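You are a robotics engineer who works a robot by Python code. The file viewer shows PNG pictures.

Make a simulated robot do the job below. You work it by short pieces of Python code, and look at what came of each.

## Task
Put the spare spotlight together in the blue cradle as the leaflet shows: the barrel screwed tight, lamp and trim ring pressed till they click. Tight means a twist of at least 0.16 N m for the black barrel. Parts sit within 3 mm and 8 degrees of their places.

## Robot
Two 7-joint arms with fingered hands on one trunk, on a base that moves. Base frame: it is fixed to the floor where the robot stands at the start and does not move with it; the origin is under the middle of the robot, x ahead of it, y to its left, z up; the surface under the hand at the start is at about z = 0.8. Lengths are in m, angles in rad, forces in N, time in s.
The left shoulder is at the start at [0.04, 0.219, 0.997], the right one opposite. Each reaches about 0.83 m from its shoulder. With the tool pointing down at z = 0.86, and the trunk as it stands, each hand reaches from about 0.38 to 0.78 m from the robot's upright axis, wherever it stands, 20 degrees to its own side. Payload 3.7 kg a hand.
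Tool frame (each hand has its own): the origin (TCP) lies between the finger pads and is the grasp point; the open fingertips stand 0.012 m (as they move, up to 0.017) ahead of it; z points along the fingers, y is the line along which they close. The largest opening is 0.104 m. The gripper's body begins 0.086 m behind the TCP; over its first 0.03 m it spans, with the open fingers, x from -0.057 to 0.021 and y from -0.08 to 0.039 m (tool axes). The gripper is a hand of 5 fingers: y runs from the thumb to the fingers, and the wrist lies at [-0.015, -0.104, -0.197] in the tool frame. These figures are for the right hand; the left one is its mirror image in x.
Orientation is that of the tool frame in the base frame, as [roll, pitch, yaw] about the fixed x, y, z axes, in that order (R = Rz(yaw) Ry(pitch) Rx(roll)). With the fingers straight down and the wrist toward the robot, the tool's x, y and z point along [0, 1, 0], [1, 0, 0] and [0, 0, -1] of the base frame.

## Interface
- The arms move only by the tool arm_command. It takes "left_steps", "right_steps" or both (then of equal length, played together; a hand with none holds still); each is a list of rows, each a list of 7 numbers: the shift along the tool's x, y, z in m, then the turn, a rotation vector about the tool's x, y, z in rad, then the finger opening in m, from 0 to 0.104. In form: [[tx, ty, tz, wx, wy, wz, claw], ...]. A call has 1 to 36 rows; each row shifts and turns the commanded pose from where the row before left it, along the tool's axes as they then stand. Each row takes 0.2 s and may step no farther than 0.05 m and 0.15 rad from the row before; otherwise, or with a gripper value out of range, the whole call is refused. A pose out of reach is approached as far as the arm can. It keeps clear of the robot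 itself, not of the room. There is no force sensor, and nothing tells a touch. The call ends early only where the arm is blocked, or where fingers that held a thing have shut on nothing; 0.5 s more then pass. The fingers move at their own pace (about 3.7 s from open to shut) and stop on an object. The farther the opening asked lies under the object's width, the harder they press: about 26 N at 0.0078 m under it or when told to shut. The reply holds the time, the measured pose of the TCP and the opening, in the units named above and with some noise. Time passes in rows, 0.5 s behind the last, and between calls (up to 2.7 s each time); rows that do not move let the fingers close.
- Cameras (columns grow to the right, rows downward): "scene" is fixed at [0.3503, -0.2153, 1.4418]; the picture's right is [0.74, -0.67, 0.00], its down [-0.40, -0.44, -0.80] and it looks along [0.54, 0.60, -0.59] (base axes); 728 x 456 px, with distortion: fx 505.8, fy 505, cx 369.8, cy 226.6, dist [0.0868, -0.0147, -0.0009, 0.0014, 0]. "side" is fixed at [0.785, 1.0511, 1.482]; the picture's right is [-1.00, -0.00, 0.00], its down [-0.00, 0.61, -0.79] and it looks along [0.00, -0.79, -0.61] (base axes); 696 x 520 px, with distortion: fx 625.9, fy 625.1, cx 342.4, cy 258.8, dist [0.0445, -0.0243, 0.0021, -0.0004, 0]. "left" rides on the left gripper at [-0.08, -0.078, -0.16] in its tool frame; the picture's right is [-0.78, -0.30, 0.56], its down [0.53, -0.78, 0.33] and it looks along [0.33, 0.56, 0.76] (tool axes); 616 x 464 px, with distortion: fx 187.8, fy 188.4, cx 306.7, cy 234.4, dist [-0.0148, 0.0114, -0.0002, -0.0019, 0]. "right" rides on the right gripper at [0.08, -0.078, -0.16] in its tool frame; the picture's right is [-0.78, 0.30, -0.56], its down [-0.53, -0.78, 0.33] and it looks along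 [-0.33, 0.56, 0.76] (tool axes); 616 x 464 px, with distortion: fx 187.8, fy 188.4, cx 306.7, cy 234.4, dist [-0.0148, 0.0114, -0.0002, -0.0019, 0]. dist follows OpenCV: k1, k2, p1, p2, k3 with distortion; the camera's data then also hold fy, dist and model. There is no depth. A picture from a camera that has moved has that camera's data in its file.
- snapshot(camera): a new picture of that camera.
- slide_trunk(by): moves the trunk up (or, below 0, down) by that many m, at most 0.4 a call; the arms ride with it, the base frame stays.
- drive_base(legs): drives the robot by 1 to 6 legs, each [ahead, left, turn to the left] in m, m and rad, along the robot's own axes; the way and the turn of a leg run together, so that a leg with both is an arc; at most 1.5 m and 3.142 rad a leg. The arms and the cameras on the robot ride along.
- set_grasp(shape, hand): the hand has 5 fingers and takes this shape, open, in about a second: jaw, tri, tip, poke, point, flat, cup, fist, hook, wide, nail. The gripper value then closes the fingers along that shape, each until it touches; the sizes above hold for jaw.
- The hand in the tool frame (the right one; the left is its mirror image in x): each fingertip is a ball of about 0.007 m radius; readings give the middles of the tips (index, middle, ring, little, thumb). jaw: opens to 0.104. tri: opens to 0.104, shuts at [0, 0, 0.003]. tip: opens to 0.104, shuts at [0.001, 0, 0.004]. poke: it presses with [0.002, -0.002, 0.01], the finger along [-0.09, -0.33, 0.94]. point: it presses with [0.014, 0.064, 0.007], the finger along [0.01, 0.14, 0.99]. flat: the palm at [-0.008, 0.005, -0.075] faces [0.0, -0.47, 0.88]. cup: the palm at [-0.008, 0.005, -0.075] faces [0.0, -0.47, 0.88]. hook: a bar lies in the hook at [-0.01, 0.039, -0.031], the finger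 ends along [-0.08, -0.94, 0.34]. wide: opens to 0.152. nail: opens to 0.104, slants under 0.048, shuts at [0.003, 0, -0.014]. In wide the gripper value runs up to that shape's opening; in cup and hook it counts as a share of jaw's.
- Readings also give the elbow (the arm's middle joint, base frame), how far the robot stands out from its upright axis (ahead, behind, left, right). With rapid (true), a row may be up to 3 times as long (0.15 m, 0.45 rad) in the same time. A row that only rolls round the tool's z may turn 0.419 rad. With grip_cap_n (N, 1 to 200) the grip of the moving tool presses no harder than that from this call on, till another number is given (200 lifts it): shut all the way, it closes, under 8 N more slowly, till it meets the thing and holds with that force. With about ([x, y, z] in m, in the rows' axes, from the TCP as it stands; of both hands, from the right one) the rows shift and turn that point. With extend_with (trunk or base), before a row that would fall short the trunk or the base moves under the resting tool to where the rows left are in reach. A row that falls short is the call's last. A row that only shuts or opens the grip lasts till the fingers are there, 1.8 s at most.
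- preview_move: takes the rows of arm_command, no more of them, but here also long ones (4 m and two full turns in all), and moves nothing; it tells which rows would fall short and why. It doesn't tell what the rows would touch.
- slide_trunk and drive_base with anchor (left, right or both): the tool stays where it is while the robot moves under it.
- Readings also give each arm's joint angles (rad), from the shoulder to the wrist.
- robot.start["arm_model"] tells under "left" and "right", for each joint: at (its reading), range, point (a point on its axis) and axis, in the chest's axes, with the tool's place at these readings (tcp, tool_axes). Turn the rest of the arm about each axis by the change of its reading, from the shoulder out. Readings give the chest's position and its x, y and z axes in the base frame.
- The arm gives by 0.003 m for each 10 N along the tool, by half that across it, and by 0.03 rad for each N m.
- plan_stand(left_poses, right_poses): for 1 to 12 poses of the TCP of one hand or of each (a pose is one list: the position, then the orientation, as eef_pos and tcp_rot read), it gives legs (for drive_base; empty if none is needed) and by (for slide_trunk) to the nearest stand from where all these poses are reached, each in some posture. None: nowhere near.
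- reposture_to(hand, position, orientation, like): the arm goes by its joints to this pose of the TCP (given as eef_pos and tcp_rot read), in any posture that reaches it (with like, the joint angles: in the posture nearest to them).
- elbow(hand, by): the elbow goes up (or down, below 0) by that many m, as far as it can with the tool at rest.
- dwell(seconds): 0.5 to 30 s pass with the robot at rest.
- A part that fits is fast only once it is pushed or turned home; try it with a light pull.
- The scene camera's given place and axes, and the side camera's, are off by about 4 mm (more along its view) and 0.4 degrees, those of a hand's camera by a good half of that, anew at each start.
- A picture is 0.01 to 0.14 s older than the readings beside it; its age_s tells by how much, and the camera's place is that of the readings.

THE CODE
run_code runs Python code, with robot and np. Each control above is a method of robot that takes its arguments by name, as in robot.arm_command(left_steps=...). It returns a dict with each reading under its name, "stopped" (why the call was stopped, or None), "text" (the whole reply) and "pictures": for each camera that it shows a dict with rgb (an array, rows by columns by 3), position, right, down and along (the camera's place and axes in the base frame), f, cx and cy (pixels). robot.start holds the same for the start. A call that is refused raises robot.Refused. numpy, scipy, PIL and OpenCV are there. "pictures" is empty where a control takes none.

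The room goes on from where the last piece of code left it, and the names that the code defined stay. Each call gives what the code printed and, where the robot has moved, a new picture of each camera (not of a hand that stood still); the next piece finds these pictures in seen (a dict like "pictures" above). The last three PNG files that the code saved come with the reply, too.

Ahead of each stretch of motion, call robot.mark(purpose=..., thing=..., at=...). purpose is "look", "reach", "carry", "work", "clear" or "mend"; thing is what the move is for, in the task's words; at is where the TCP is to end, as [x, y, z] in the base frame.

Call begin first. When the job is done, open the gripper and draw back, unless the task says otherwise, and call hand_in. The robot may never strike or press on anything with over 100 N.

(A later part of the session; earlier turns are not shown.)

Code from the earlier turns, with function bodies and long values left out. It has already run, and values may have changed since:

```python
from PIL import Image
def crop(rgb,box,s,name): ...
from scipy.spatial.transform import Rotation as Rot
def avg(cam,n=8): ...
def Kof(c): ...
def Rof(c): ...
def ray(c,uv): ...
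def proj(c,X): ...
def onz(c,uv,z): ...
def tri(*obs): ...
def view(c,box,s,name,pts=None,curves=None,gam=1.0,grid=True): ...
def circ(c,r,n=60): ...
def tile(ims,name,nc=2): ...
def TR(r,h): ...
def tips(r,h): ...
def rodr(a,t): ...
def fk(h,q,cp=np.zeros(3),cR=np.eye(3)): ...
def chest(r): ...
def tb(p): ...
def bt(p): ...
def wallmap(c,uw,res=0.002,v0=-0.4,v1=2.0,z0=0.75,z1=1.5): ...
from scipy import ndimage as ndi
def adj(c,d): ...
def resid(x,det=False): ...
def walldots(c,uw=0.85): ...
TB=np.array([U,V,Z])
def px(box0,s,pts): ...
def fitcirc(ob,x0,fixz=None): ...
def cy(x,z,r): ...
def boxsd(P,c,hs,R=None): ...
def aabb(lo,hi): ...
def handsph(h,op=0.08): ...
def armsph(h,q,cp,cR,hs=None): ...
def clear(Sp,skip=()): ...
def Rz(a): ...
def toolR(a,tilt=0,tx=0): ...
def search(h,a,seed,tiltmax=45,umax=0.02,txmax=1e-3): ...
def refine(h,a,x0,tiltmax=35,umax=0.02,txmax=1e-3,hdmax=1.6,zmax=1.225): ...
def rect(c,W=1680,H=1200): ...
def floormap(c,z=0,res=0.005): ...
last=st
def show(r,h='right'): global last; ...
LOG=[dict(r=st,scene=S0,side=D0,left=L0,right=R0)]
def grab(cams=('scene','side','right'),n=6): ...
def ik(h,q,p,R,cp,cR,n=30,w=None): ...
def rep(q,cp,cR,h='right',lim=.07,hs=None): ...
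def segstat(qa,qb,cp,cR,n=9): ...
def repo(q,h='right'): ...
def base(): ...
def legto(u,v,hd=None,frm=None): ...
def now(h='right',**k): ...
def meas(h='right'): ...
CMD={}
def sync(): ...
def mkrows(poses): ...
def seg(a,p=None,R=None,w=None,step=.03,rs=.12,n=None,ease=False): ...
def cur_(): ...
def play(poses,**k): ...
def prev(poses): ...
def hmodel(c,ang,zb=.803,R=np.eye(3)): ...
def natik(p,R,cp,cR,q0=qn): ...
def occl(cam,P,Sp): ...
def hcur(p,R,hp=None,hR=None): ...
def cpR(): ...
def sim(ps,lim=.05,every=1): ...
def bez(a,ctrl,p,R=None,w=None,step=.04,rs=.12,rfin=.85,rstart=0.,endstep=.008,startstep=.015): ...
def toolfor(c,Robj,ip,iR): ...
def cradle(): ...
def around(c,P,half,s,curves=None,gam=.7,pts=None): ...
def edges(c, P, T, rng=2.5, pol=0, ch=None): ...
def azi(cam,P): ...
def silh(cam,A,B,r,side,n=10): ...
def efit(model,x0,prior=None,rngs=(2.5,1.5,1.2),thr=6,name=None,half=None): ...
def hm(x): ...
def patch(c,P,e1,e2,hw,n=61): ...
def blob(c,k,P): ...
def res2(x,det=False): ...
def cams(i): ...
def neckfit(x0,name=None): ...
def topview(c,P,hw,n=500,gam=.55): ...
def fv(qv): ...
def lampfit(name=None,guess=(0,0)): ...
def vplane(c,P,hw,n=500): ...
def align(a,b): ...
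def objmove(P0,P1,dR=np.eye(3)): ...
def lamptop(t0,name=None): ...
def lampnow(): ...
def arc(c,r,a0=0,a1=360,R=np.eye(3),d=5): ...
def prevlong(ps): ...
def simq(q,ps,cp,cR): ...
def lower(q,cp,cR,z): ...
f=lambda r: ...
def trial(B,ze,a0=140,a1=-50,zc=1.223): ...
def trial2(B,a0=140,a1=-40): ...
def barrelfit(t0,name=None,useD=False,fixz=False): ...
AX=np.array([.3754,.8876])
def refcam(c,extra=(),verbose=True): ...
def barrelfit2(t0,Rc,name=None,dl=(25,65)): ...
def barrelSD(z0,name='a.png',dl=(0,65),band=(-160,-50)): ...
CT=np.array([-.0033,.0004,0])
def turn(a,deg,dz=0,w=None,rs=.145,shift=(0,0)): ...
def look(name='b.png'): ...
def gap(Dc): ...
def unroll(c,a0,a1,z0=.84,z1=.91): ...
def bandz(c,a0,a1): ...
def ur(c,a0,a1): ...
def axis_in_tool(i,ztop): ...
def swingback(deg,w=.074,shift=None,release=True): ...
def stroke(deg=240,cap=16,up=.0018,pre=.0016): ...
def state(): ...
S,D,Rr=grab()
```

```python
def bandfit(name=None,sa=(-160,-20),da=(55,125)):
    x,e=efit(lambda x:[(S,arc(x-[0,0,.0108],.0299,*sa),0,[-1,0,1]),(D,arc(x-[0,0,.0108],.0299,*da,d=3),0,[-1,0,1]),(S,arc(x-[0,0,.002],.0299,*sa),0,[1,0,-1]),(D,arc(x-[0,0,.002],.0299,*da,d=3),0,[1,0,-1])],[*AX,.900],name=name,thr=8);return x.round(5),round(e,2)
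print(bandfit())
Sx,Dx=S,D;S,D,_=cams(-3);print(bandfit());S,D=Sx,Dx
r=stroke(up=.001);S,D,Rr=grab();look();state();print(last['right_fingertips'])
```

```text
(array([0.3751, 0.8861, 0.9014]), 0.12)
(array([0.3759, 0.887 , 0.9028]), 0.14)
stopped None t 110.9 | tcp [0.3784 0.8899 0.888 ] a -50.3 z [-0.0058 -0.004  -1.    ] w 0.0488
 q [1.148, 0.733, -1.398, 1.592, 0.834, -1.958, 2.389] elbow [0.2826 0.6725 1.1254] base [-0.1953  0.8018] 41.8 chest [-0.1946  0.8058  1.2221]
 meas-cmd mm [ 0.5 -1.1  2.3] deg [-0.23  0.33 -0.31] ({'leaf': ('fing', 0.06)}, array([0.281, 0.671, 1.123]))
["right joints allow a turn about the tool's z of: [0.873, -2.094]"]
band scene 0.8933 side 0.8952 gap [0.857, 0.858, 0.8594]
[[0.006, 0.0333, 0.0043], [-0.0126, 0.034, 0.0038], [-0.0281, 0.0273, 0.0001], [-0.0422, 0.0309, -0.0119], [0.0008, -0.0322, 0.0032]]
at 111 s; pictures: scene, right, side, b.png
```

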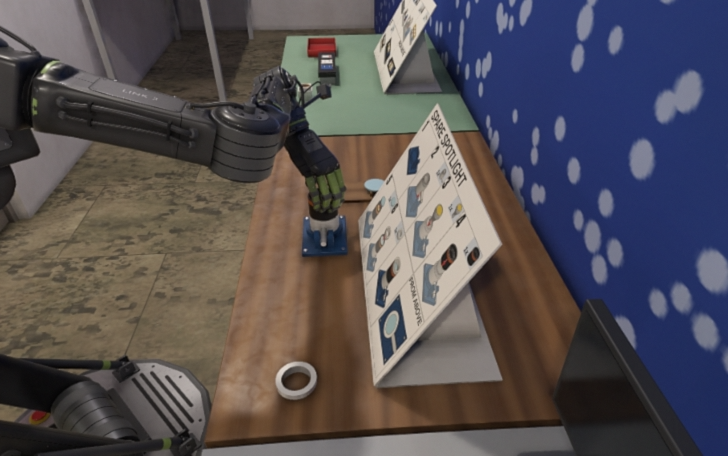

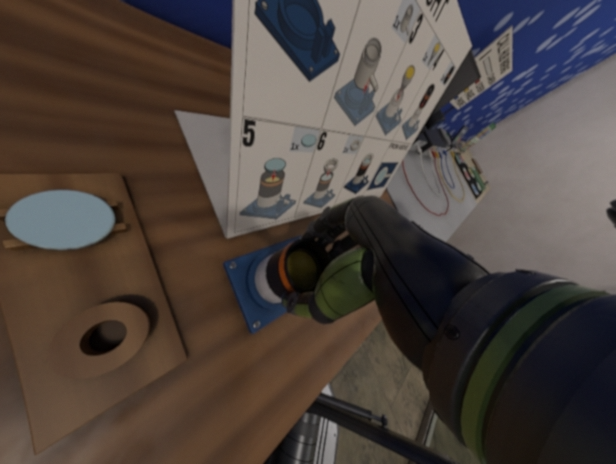

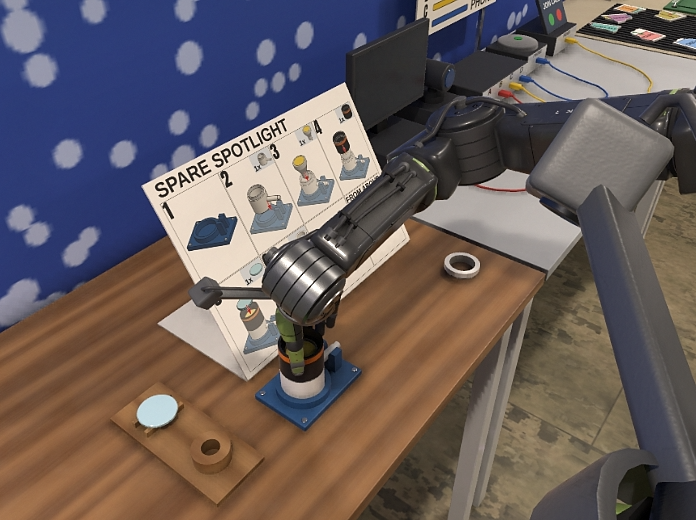

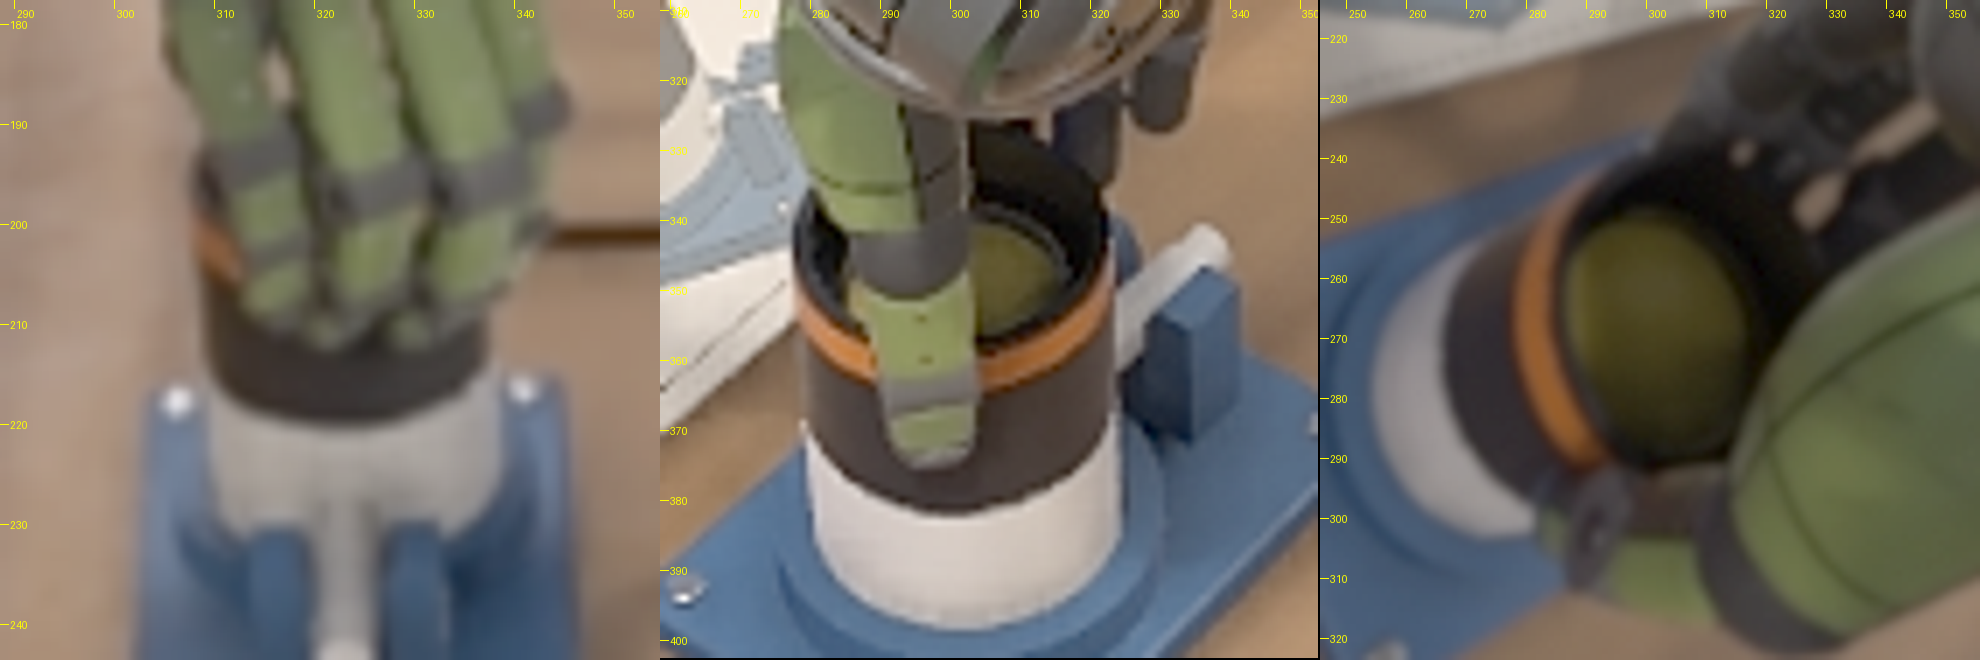

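```python
q=np.array(last['right_joint angles']);a=cur_()
for dg in(240,-240,240):
    ps=turn(a,dg,rs=np.radians(5));Q,E=simq(q,ps,*cpR());q=Q[-1];a=ps[-1]
    print(q.round(2),round(E,4),'rate',(np.abs(np.diff(Q,axis=0)).max(0)/np.radians(5)).round(1),Q[:,5].max().round(2))
prevlong(turn(cur_(),240,rs=.3)+turn(turn(cur_(),240)[-1],-240,rs=.3))
```

```text
[ 1.34  0.65 -1.64  0.83  2.   -1.79 -2.41] 0.0 rate [0.2 0.4 0.3 0.5 1.7 0.9 2.4] -0.56
[ 1.19  0.74 -1.47  1.59  0.87 -1.92  2.42] 0.0 rate [0.2 0.4 0.4 0.5 1.7 0.9 2.4] -0.55
[ 1.37  0.65 -1.69  0.83  2.04 -1.77 -2.42] 0.0 rate [0.2 0.4 0.3 0.5 1.8 0.9 2.5] -0.54
every row is in reach
at 111 s; pictures: scene, side
```

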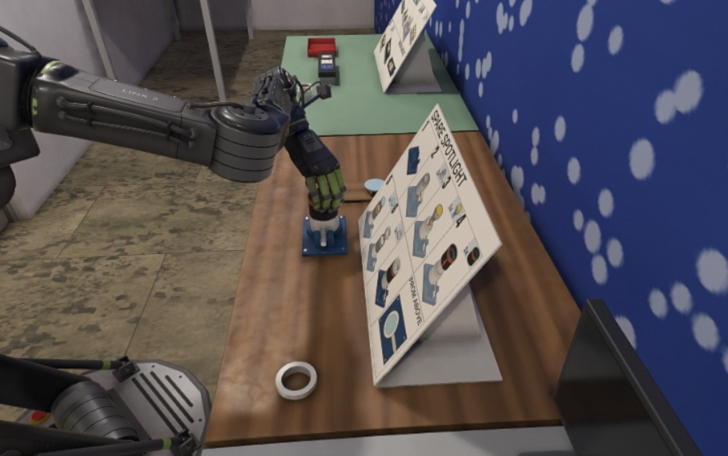

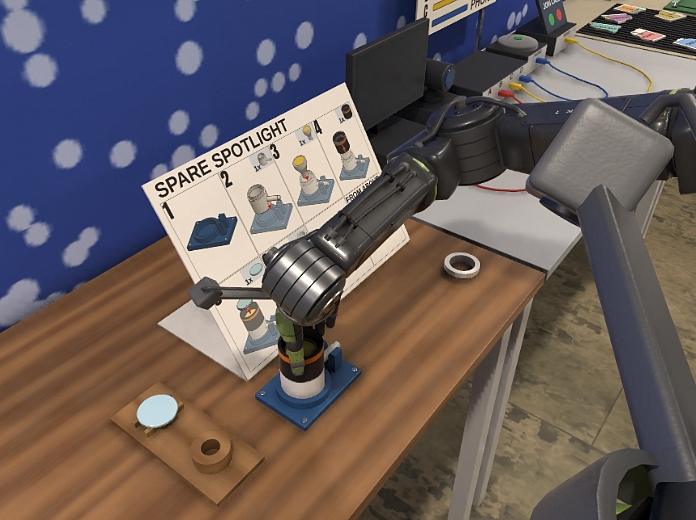

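```python
r=swingback(240);S,D,Rr=grab();state();print(bandfit(),axis_in_tool(-1,.9),now());look()
tile([ur(cams(i)[1],62,152) for i in(-5,-3,-1)]+[ur(cams(i)[0],-150,-30) for i in(-5,-3,-1)],'a.png',3)
```

```text
stopped None t 115.1 | tcp [0.3766 0.8858 0.887 ] a -170.2 z [-0.0118 -0.     -0.9999] w 0.0759
 q [1.339, 0.653, -1.618, 0.831, 1.998, -1.796, -2.414] elbow [0.29   0.7052 1.1647] base [-0.1953  0.8018] 41.8 chest [-0.1932  0.8058  1.2236]
 meas-cmd [0.0487 0.3981 1.3111] axis in tool [-0.002   0.0009  0.    ]
band scene 0.8924 side 0.8949 gap [0.857, 0.8578, 0.859]
(array([0.3764, 0.8862, 0.9001]), 0.1) (array([ -2.8,  -1.9, -13. ]), array([2.8, 1.3]), array([  80.5,  -78.4, -159.8])) ({'leaf': ('thumb', 0.051)}, array([0.29 , 0.706, 1.162]))
at 115 s; pictures: scene, right, side, b.png, a.png
```

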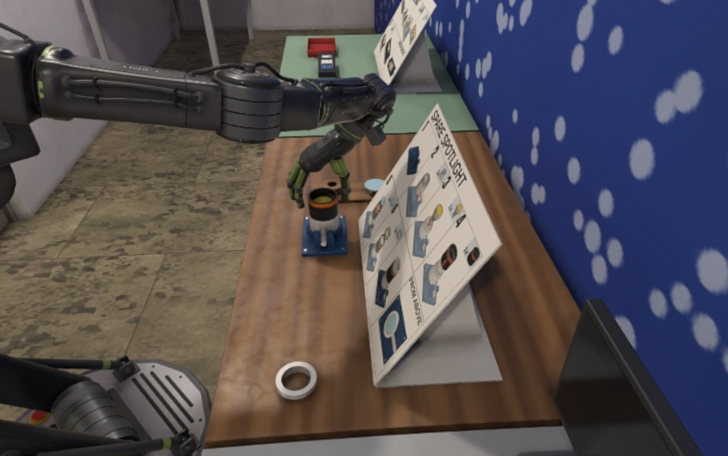

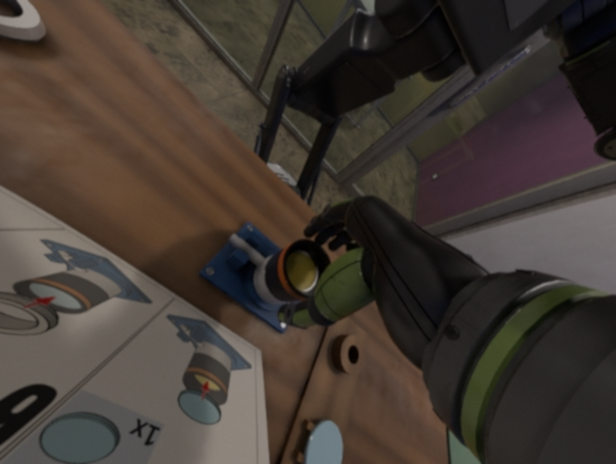

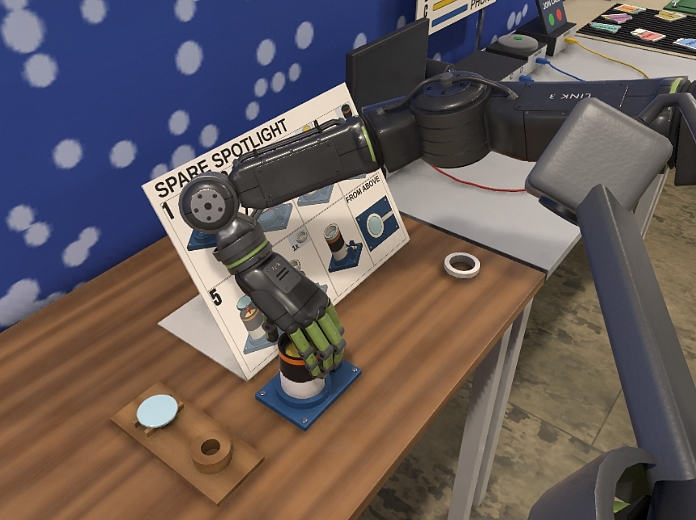

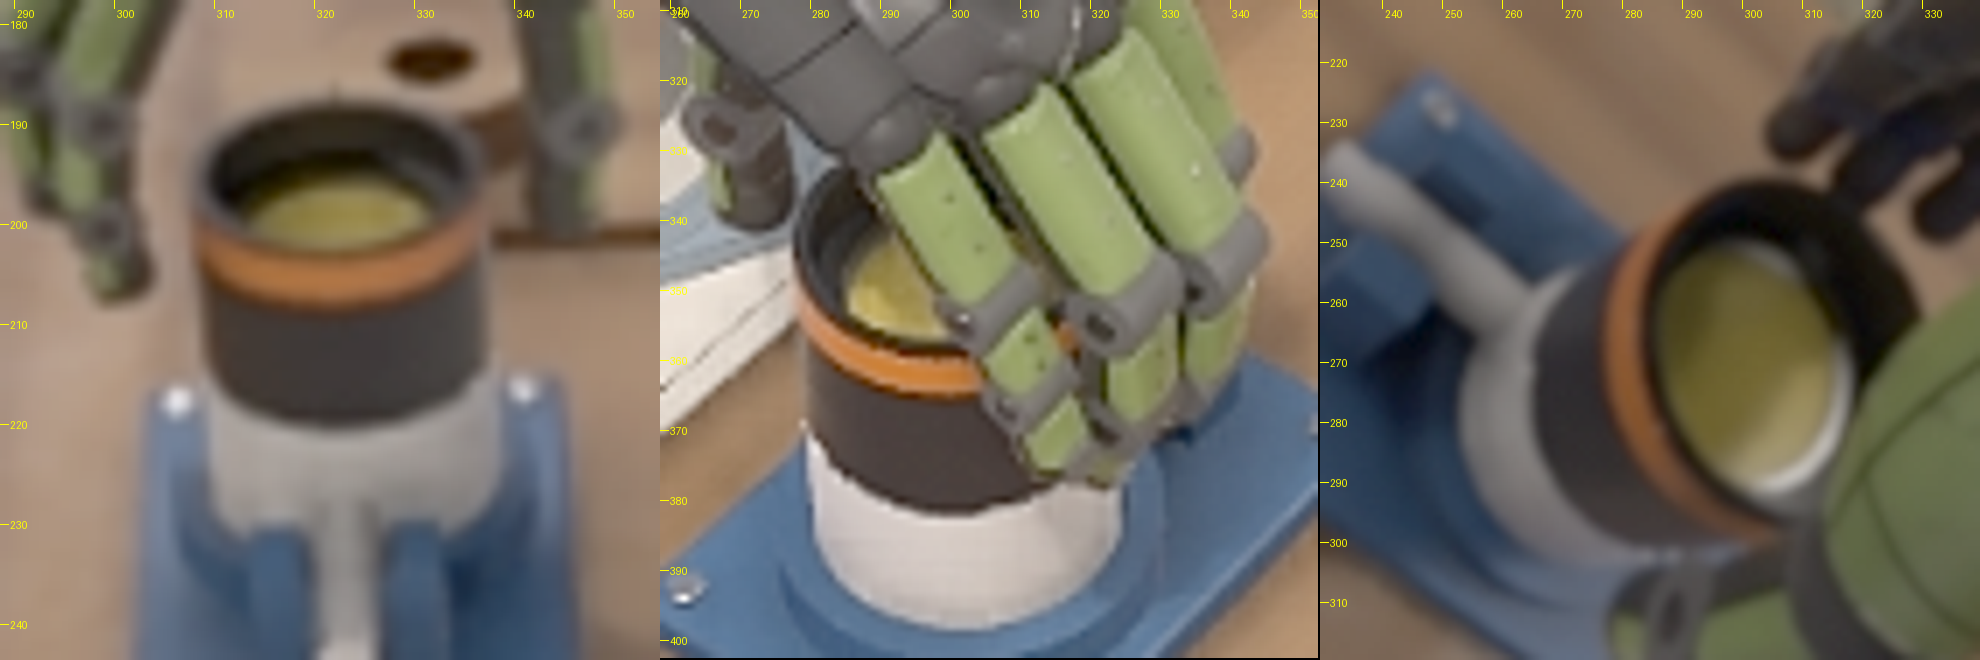

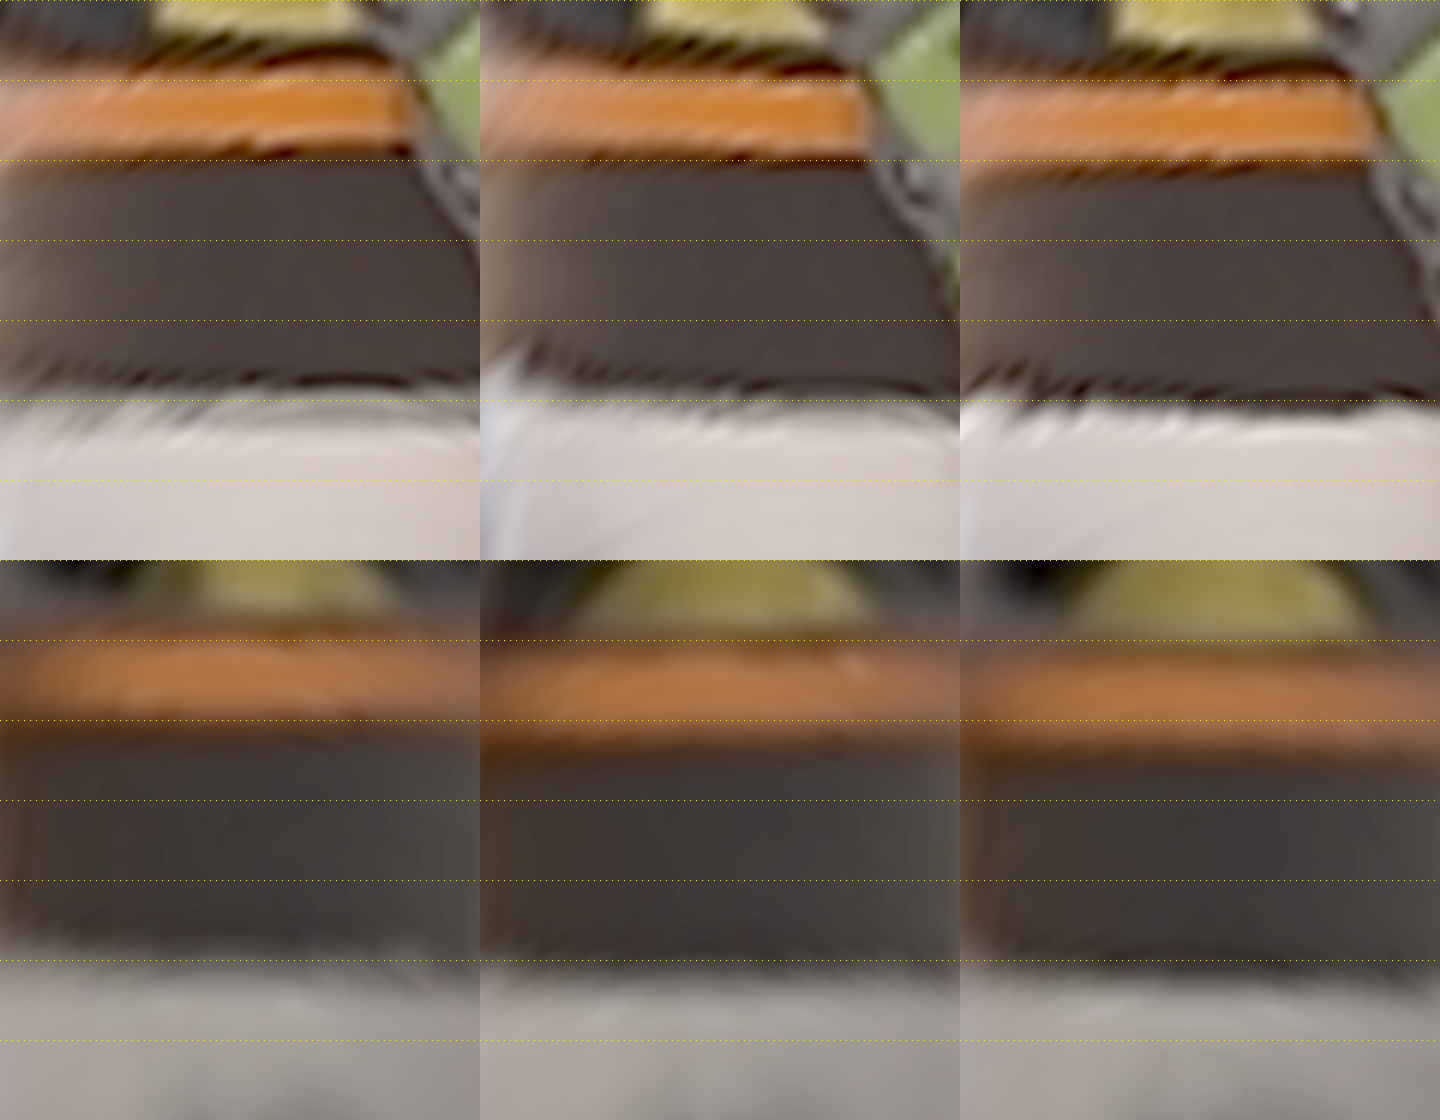

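```python
def yawerr():
    p,R=meas();return np.degrees(Rot.from_matrix(R@CMD['R'].T).as_rotvec()[2])
def qerr(q0,ps): return (np.array(last['right_joint angles'])-simq(q0,ps,*cpR())[0][-1]).round(3)
ps=seg(cur_(),CMD['p']+[0,0,.001],w=.064,n=1);ps+=seg(ps[-1],w=.041,n=1);ps+=turn(ps[-1],-16,-.0016);ps+=turn(ps[-1],-64,-.0004)
r=play(ps);print(last['right_fingertips']);S,D,Rr=grab();done=80
while yawerr()<0.6 and done<200:
    r=play(turn(cur_(),-58,-.0003));done+=58;print(done,last['right_fingertips']);S,D,Rr=grab()
look();state()
```

```text
stopped None t 118.6 | tcp [0.3732 0.887  0.8868] a 109.6 z [-0.0024  0.0008 -1.    ] w 0.0489
 q [1.292, 1.126, -1.628, 1.468, 2.091, -0.878, -1.136] elbow [0.2729 0.5552 1.181 ] base [-0.1953  0.8017] 41.8 chest [-0.1933  0.8049  1.2225]
 meas-cmd mm [ 0.5 -0.   2.1] deg [ 0.05  0.14 -0.4 ] ({}, array([0.276, 0.557, 1.179]))
["right joints allow a turn about the tool's z of: [0.524, -2.269]"]
[[0.0061, 0.0319, 0.0041], [-0.011, 0.0317, 0.0041], [-0.0274, 0.0234, 0.0002], [-0.0429, 0.0267, -0.0128], [-0.0014, -0.0353, 0.0029]]
stopped None t 120.9 | tcp [0.3743 0.8888 0.8859] a 51.7 z [ 0.0024  0.0014 -1.    ] w 0.0491
 q [1.339, 1.223, -1.754, 1.89, 0.86, -0.702, 0.836] elbow [0.2616 0.5279 1.1873] base [-0.1953  0.8018] 41.8 chest [-0.1934  0.8048  1.2224]
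 meas-cmd mm [ 1.6 -1.5  1.5] deg [ 0.08 -0.14 -0.32] ({'leaf': ('fing', 0.046)}, array([0.266, 0.53 , 1.19 ]))
["right joints allow a turn about the tool's z of: [2.443, -0.175]"]
138 [[0.006, 0.0307, 0.003], [-0.011, 0.0317, 0.0041], [-0.0274, 0.0234, 0.0002], [-0.0429, 0.0267, -0.0128], [-0.0014, -0.0353, 0.0029]]
stopped None t 122.7 | tcp [0.3764 0.8911 0.8861] a -6.4 z [ 0.0039  0.0026 -1.    ] w 0.0478
 q [1.264, 0.967, -1.646, 1.897, 0.66, -1.508, 1.911] elbow [0.2847 0.6025 1.1637] base [-0.1953  0.8018] 41.8 chest [-0.1936  0.8046  1.2235]
 meas-cmd mm [ 0.8 -0.8  2. ] deg [ 0.15 -0.22 -0.36] ({'leaf': ('fing', 0.051)}, array([0.286, 0.604, 1.163]))
["right joints allow a turn about the tool's z of: [1.571, -1.222]"]
196 [[0.0061, 0.0316, 0.0047], [-0.0115, 0.0319, 0.0055], [-0.0274, 0.0234, 0.0002], [-0.0429, 0.0267, -0.0128], [0.0005, -0.0347, 0.003]]
stopped None t 124.6 | tcp [0.3795 0.8894 0.8877] a -63.8 z [-0.002 -0.005 -1.   ] w 0.0473
 q [1.243, 0.684, -1.515, 1.466, 1.011, -1.962, 2.602] elbow [0.2868 0.6899 1.1421] base [-0.1953  0.8017] 41.8 chest [-0.1948  0.8034  1.2226]
 meas-cmd mm [ 1.1 -1.   3.9] deg [-0.29  0.12  0.17] ({'leaf': ('fing', 0.066)}, array([0.285, 0.69 , 1.14 ]))
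["right joints allow a turn about the tool's z of: [0.524, -2.269]"]
254 [[0.0076, 0.0315, 0.0039], [-0.0115, 0.0319, 0.0055], [-0.0274, 0.0234, 0.0002], [-0.0429, 0.0267, -0.0128], [-0.0041, -0.0349, 0.0033]]
band scene 0.8713 side 0.8964 gap [0.8556, 0.8564, 0.8574]
at 125 s; pictures: scene, right, side, b.png
```

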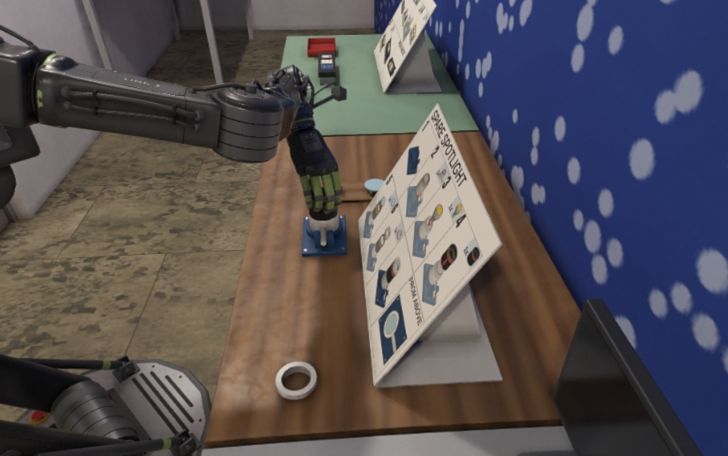

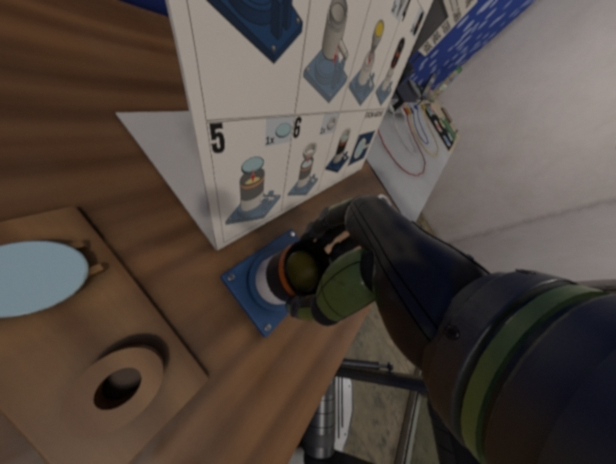

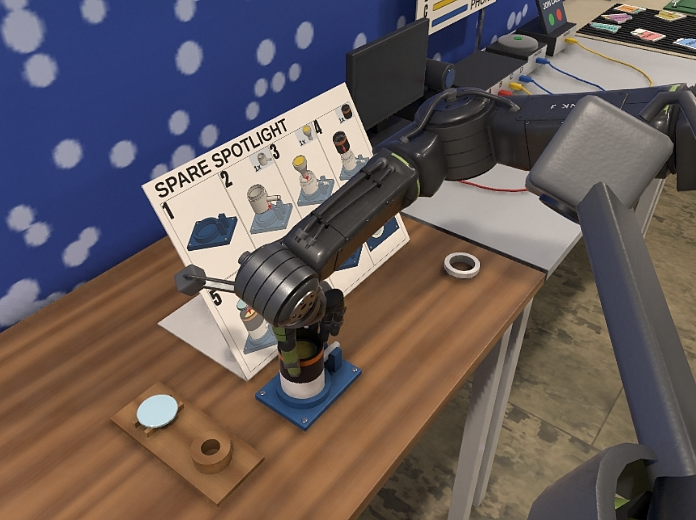

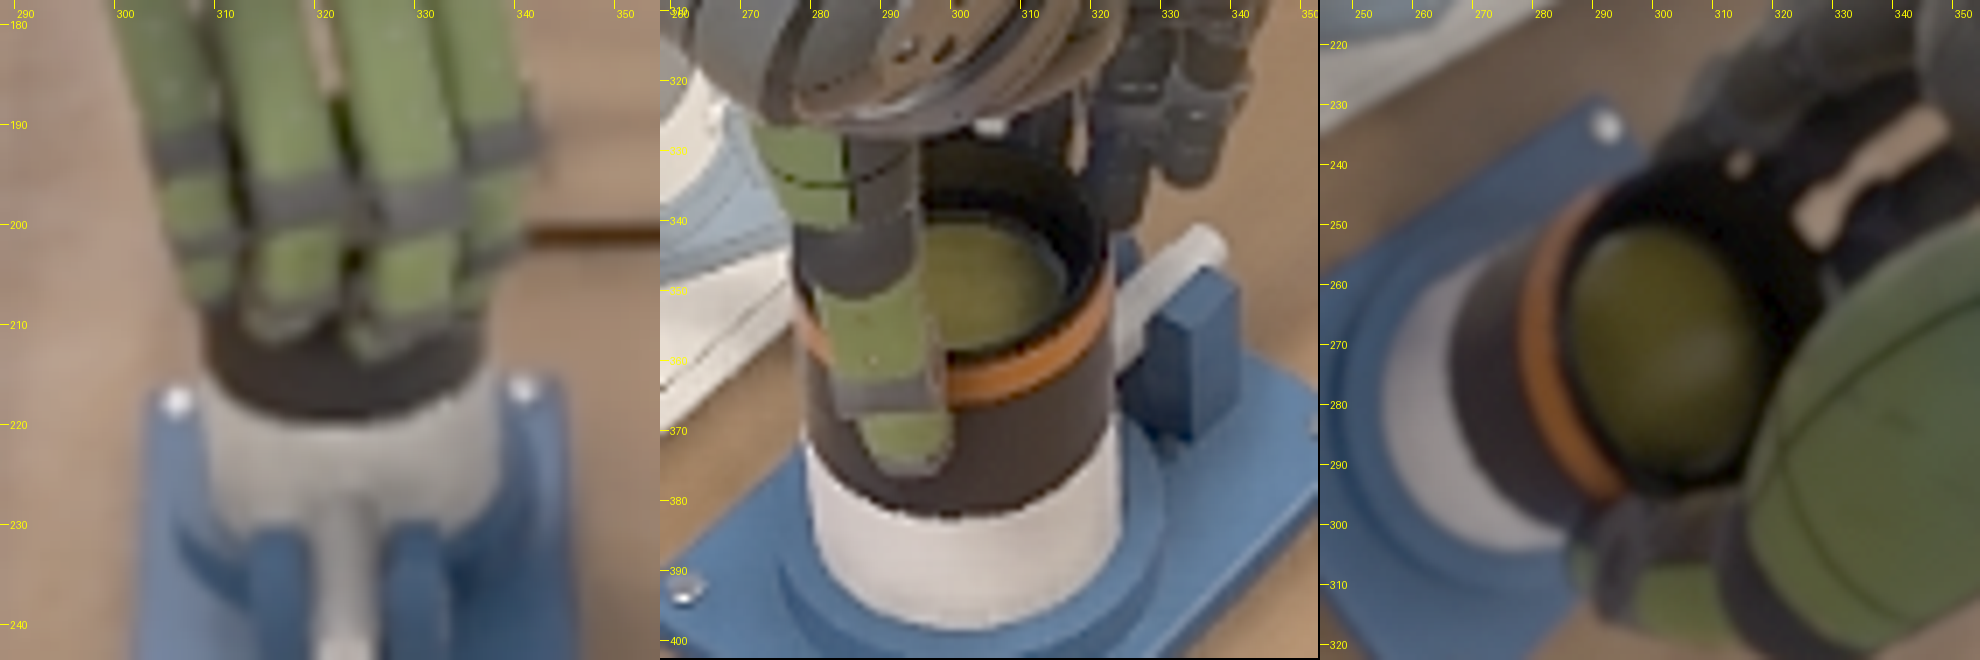

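```python
S,D,Rr=grab(); S0_,D0_,R0_=S,D,Rr
print(np.round(last['right_fingertips'],4), yawerr())
robot.mark(purpose='work',thing='black barrel',at=bt(CMD['p']).tolist())
last=play(turn(cur_(),-16,rs=.08))
print(np.round(last['right_fingertips'],4), yawerr())
S,D,Rr=grab()
Pc=np.array([*AX,.885])
tile([around(S0_,Pc,40,8,gam=.6),around(D0_,Pc,53,6,gam=.6),around(R0_,Pc,80,4,gam=.6),around(S,Pc,40,8,gam=.6),around(D,Pc,53,6,gam=.6),around(Rr,Pc,80,4,gam=.6)],'b.png',3)
```

```text
[[ 0.0076  0.0315  0.0039]
 [-0.0115  0.0319  0.0055]
 [-0.0274  0.0234  0.0002]
 [-0.0429  0.0267 -0.0128]
 [-0.0041 -0.0349  0.0033]] 0.17043849362884522
stopped None t 125.8 | tcp [0.3817 0.8894 0.8867] a -79.1 z [ 0.0016 -0.0084 -1.    ] w 0.0475
 q [1.311, 0.634, -1.6, 1.321, 1.199, -1.96, 2.801] elbow [0.285  0.7082 1.1531] base [-0.1952  0.8018] 41.8 chest [-0.193   0.8051  1.2231]
 meas-cmd mm [ 2.9 -0.1  2.9] deg [-0.48 -0.09  0.93] ({}, array([0.288, 0.71 , 1.154]))
["right joints allow a turn about the tool's z of: [0.349, -2.443]"]
[[ 0.0069  0.0297  0.004 ]
 [-0.0103  0.0333  0.0053]
 [-0.0283  0.0258  0.    ]
 [-0.0429  0.0267 -0.0128]
 [ 0.0007 -0.0347  0.0029]] 0.9293441467876042
at 126 s; pictures: scene, right, side, b.png
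```

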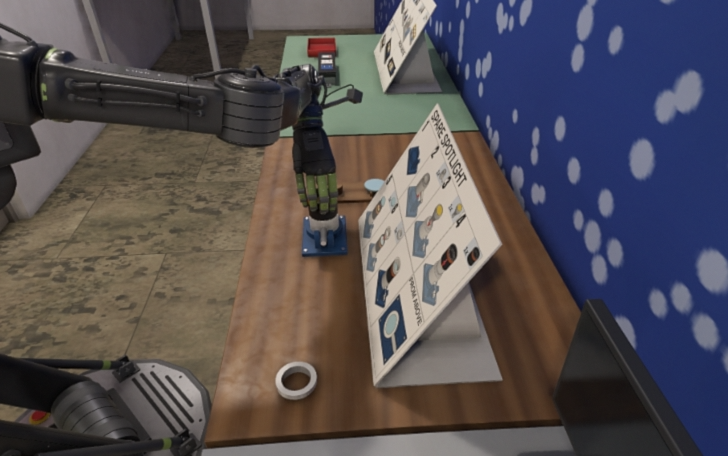

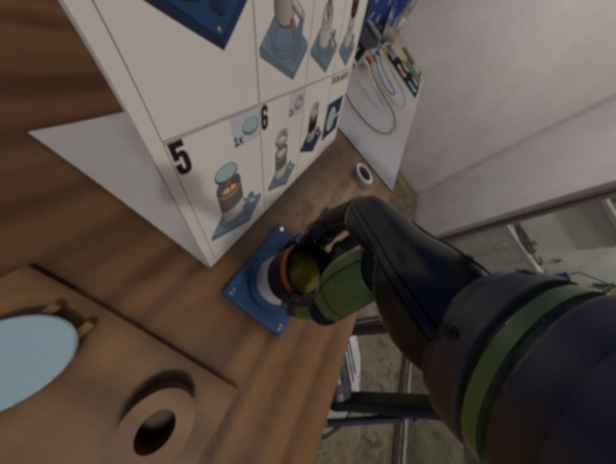

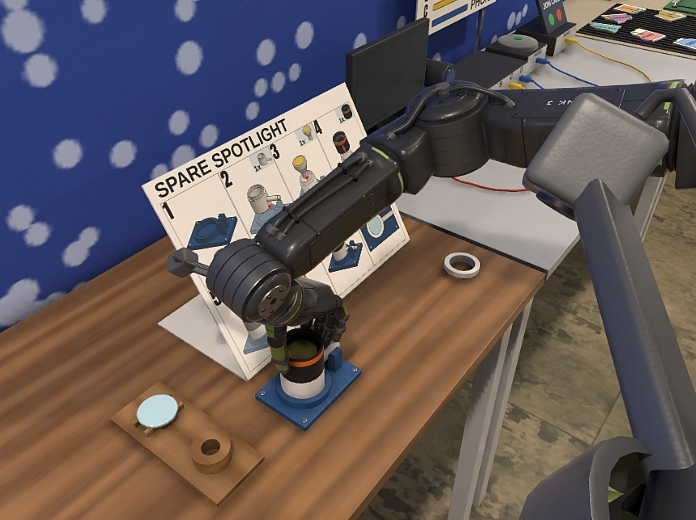

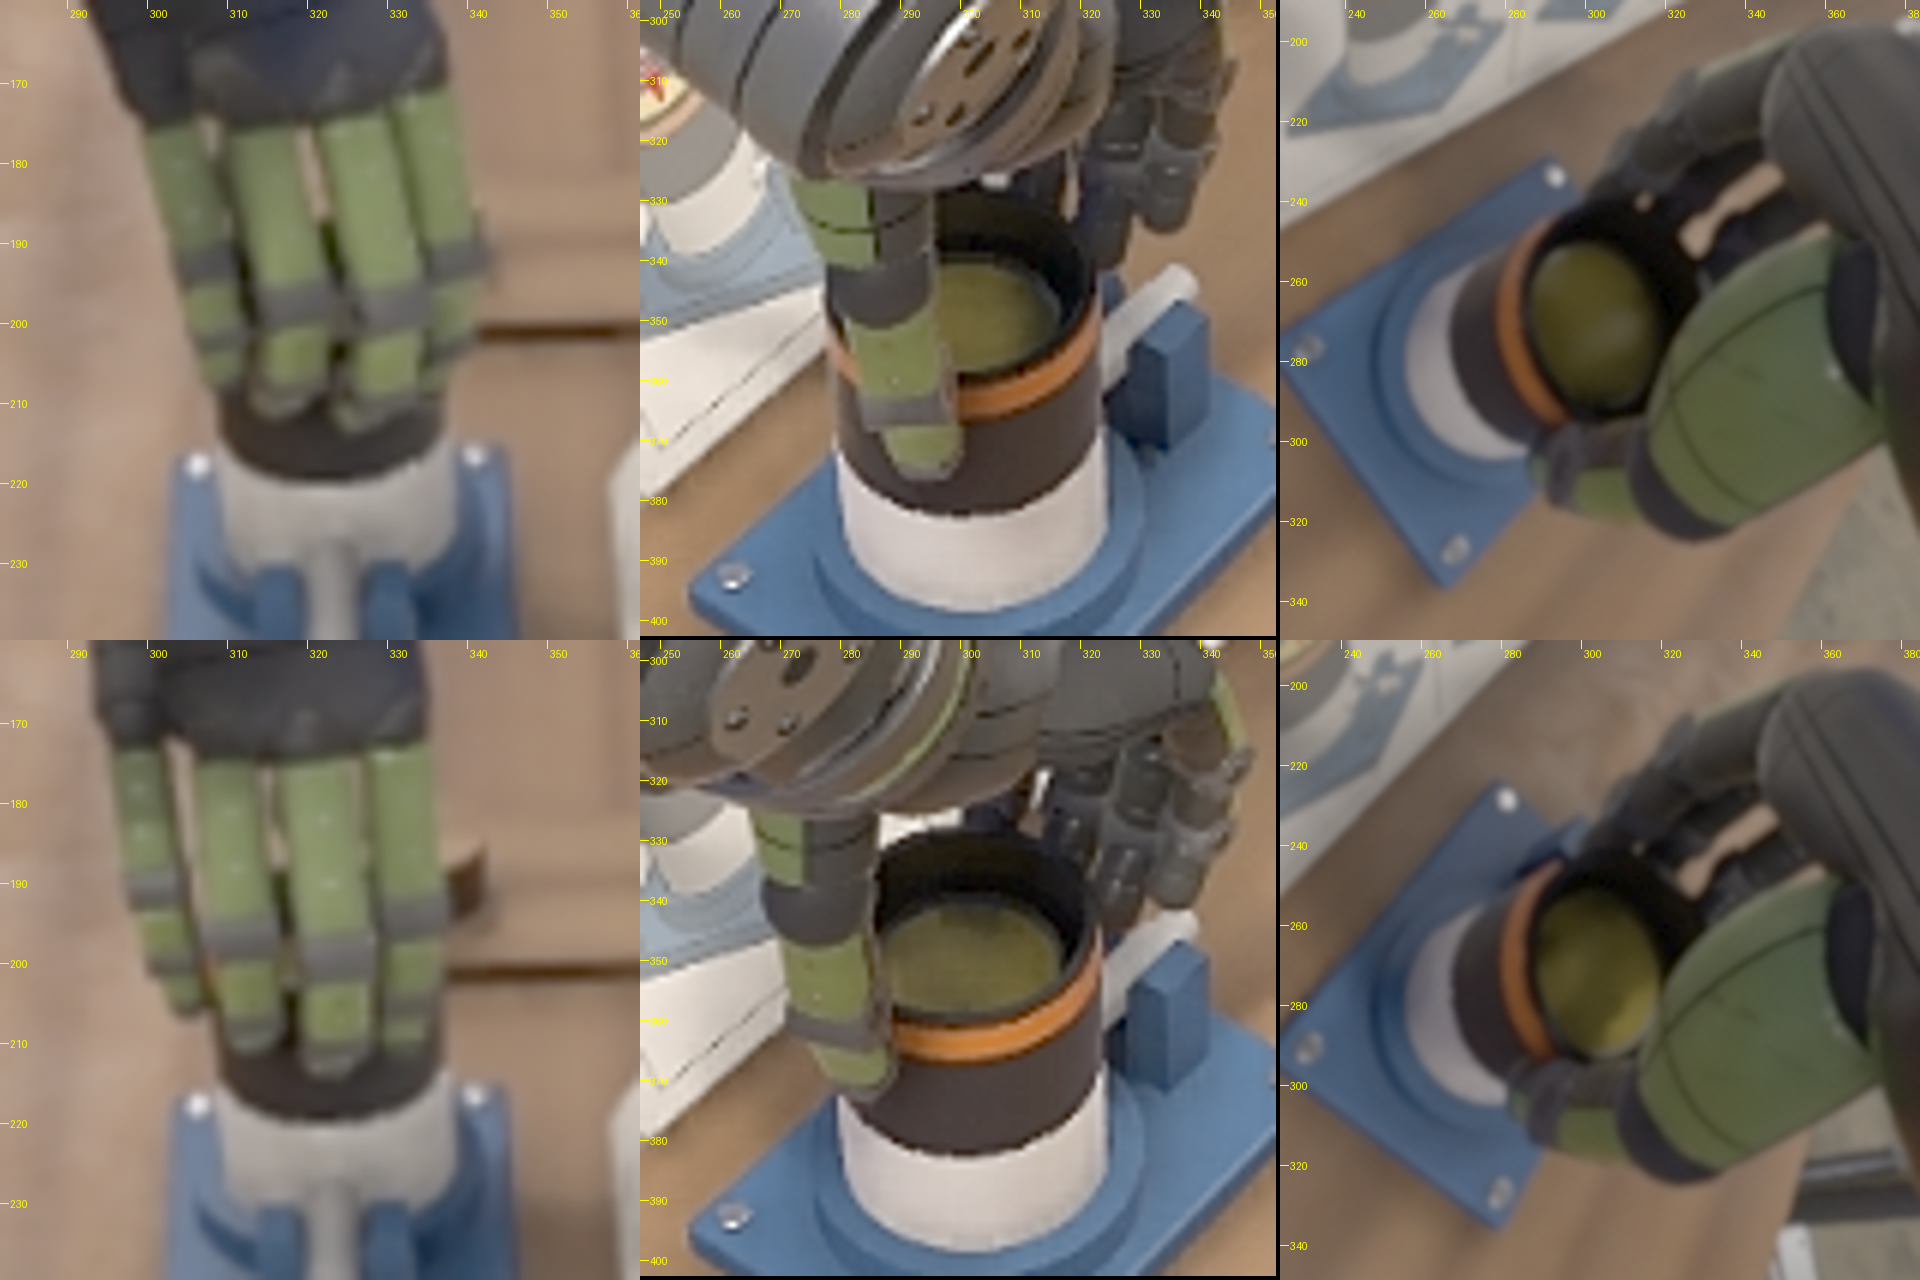

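```python
r=robot.snapshot(camera='side'); print(r.keys()); print(r['text'][:600])
def unwrap(c,z0=.850,z1=.902,aa=60,r=.0293):
    aD=azi(c,AX);zs=np.arange(z1,z0,-.0002);an=np.radians(np.arange(aD-aa,aD+aa,.2))
    P=np.stack([AX[0]+r*np.cos(an)[None]+0*zs[:,None],AX[1]+r*np.sin(an)[None]+0*zs[:,None],zs[:,None]+0*an[None]],-1)
    q=proj(c,bt(P.reshape(-1,3)))
    return np.stack([ndi.map_coordinates(c['rgb'][...,k].astype(float),[q[:,1],q[:,0]],order=3).reshape(P.shape[:2]) for k in range(3)],-1)
ims=[Image.fromarray((255*np.clip(unwrap(c)/255,0,1)**.45).astype(np.uint8)) for c in(D0_,D)]
tile(ims,'b.png',1)
tile([around(c,[*AX,.865],30,14,gam=.45) for c in(D0_,D)],'c.png',2)
```

```text
dict_keys(['stopped', 'text', 'taken', 'pictures'])
taken
at 126 s; pictures: b.png, c.png
```

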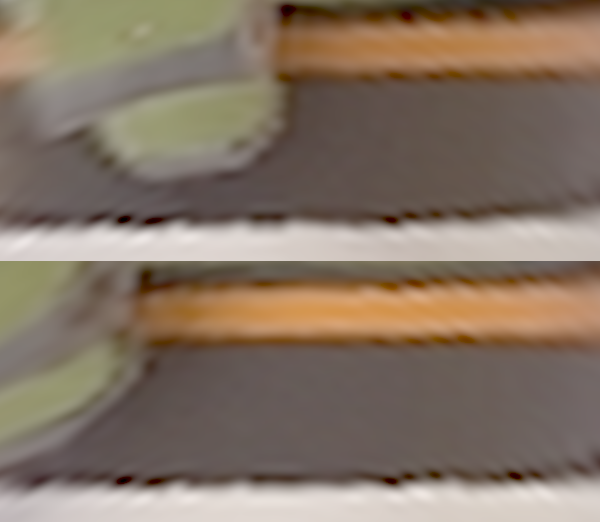

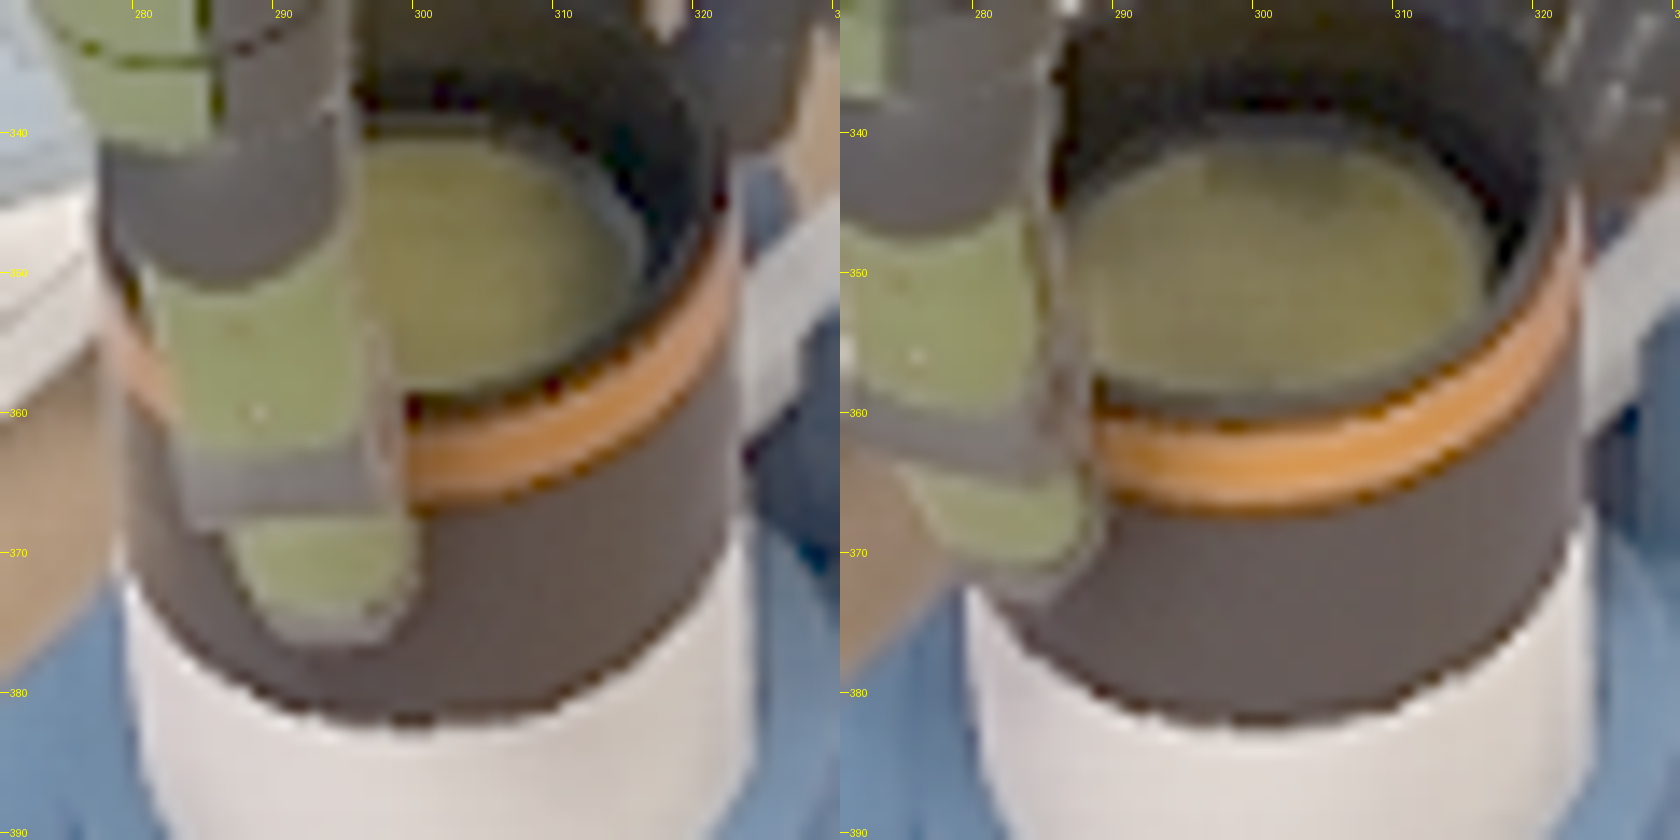

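```python
for i in range(max(0,len(LOG)-16),len(LOG)):
    r=LOG[i]['r'];p,R=TR(r,'right');p=tb(p);R=TB@R
    ft=np.array(r['right_fingertips'])*1000
    c=p+R@CT
    print(i,round(r['time'],1) if 'time' in r else '',(c*1000).round(1),'a',np.degrees(np.arctan2(R[1,1],R[0,1])).round(2),'z',R[:,2].round(4)[:2],'x',ft[:,0].round(1),'y',ft[:,1].round(1))
print(last['text'])
```

```text
33  [375.7 888.4 892.3] a 139.92 z [-0.0026  0.0009] x [  6.2 -11.1 -27.8 -43.2  -0.4] y [ 31.9  31.4  23.9  27.  -34.1]
34  [377.4 889.3 892.3] a -35.07 z [ 0.006 -0.003] x [  5.6  -9.7 -27.2 -43.2  -0.4] y [ 32.3  31.9  24.9  27.  -34.1]
35  [376.5 889.3 888.5] a 145.08 z [-0.0012 -0.0028] x [  6.1 -10.6 -27.  -43.4   0.6] y [ 44.   44.1  43.2  46.3 -44.4]
36  [377.1 889.3 889. ] a -35.01 z [ 0.0055 -0.0002] x [  6.1 -10.7 -26.7 -42.3  -0.7] y [ 31.5  32.5  24.7  27.6 -33.6]
37  [376.1 889.1 886.2] a -35.07 z [-0.0019  0.0001] x [  6.  -10.9 -27.4 -42.5   0.3] y [ 39.   39.8  39.9  40.8 -41. ]
38  [377.  887.2 887.7] a -169.94 z [-0.0055 -0.001 ] x [  6.6 -11.1 -27.4 -42.1   0.2] y [ 44.3  44.4  45.   45.9 -43.6]
39  [375.8 888.4 886.3] a -50.42 z [ 0.0046 -0.0009] x [  5.9 -11.  -27.6 -43.3   0.2] y [ 32.3  34.1  26.1  29.  -33.2]
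40  [376.  887.9 889. ] a -170.28 z [-0.0072  0.0028] x [  6.5 -10.3 -27.3 -43.   -1.2] y [ 43.3  43.7  45.3  43.8 -45.6]
41  [376.1 887.5 888. ] a -50.31 z [-0.0058 -0.004 ] x [  6.  -12.6 -28.1 -42.2   0.8] y [ 33.3  34.   27.3  30.9 -32.2]
42  [375.7 888.9 887. ] a -170.17 z [-0.0118 -0.    ] x [  6.5 -11.5 -28.2 -42.5  -0.1] y [ 45.   44.1  44.8  45.5 -44.8]
43  [376.1 888.5 886.8] a 109.6 z [-0.0024  0.0008] x [  6.1 -11.  -27.4 -42.9  -1.4] y [ 31.9  31.7  23.4  26.7 -35.3]
44  [377.2 887.  885.9] a 51.68 z [0.0024 0.0014] x [  6.  -11.  -27.4 -42.9  -1.4] y [ 30.7  31.7  23.4  26.7 -35.3]
45  [376.4 887.8 886.1] a -6.36 z [0.0039 0.0026] x [  6.1 -11.5 -27.4 -42.9   0.5] y [ 31.6  31.9  23.4  26.7 -34.7]
46  [376.8 887.6 887.7] a -63.83 z [-0.002 -0.005] x [  7.6 -11.5 -27.4 -42.9  -4.1] y [ 31.5  31.9  23.4  26.7 -34.9]
47  [376.8 887.6 887.7] a -63.83 z [-0.002 -0.005] x [  7.6 -11.5 -27.4 -42.9  -4.1] y [ 31.5  31.9  23.4  26.7 -34.9]
48  [378.5 888.4 886.7] a -79.07 z [ 0.0016 -0.0084] x [  6.9 -10.3 -28.3 -42.9   0.7] y [ 29.7  33.3  25.8  26.7 -34.7]
time_s: 125.8
left_eef_pos: [0.8065, 1.0112, 1.2329]
left_tcp_rot: [-3.139, -0.003, 1.645]
left_gripper_width: 0.1036
left_shape: jaw
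left_fingertips: [[-0.005, 0.0579, 0.003], [0.0111, 0.0582, 0.0042], [0.0278, 0.0603, -0.0005], [0.0437, 0.0564, -0.0188], [-0.0005, -0.0592, 0.0018]]
left_joint angles: [1.478, 0.686, -0.682, 1.84, 1.084, -2.018, 0.787]
left_elbow: [0.592, 1.188, 1.2168]
right_eef_pos: [0.8434, 0.4747, 0.8867]
right_tcp_rot: [3.133, 0.0, -0.462]
right_gripper_width: 0.0475
right_shape: jaw
right_fingertips: [[0.0069, 0.0297, 0.004], [-0.0103, 0.0333, 0.0053], [-0.0283, 0.0258, 0.0], [-0.0429, 0.0267, -0.0128], [0.0007, -0.0347, 0.0029]]
right_joint angles: [1.311, 0.634, -1.6, 1.321, 1.199, -1.96, 2.801]
right_elbow: [0.6565, 0.3895, 1.1531]
right joints allow a turn about the tool's z of: [0.349, -2.443]
trunk travel left (down, up): [-0.461, 0.011]
robot x, y, heading: [0.3319, 0.7555, 0.076]
stands out: [0.591, 0.296, 0.488, 0.459]
chest position: [0.3357, 0.7568, 1.2231]
chest axes: [[0.9972, 0.0744, -0.0036], [-0.0744, 0.9972, 0.0009], [0.0036, -0.0006, 1.0]]
at 126 s; pictures: none, as the robot has not moved
```

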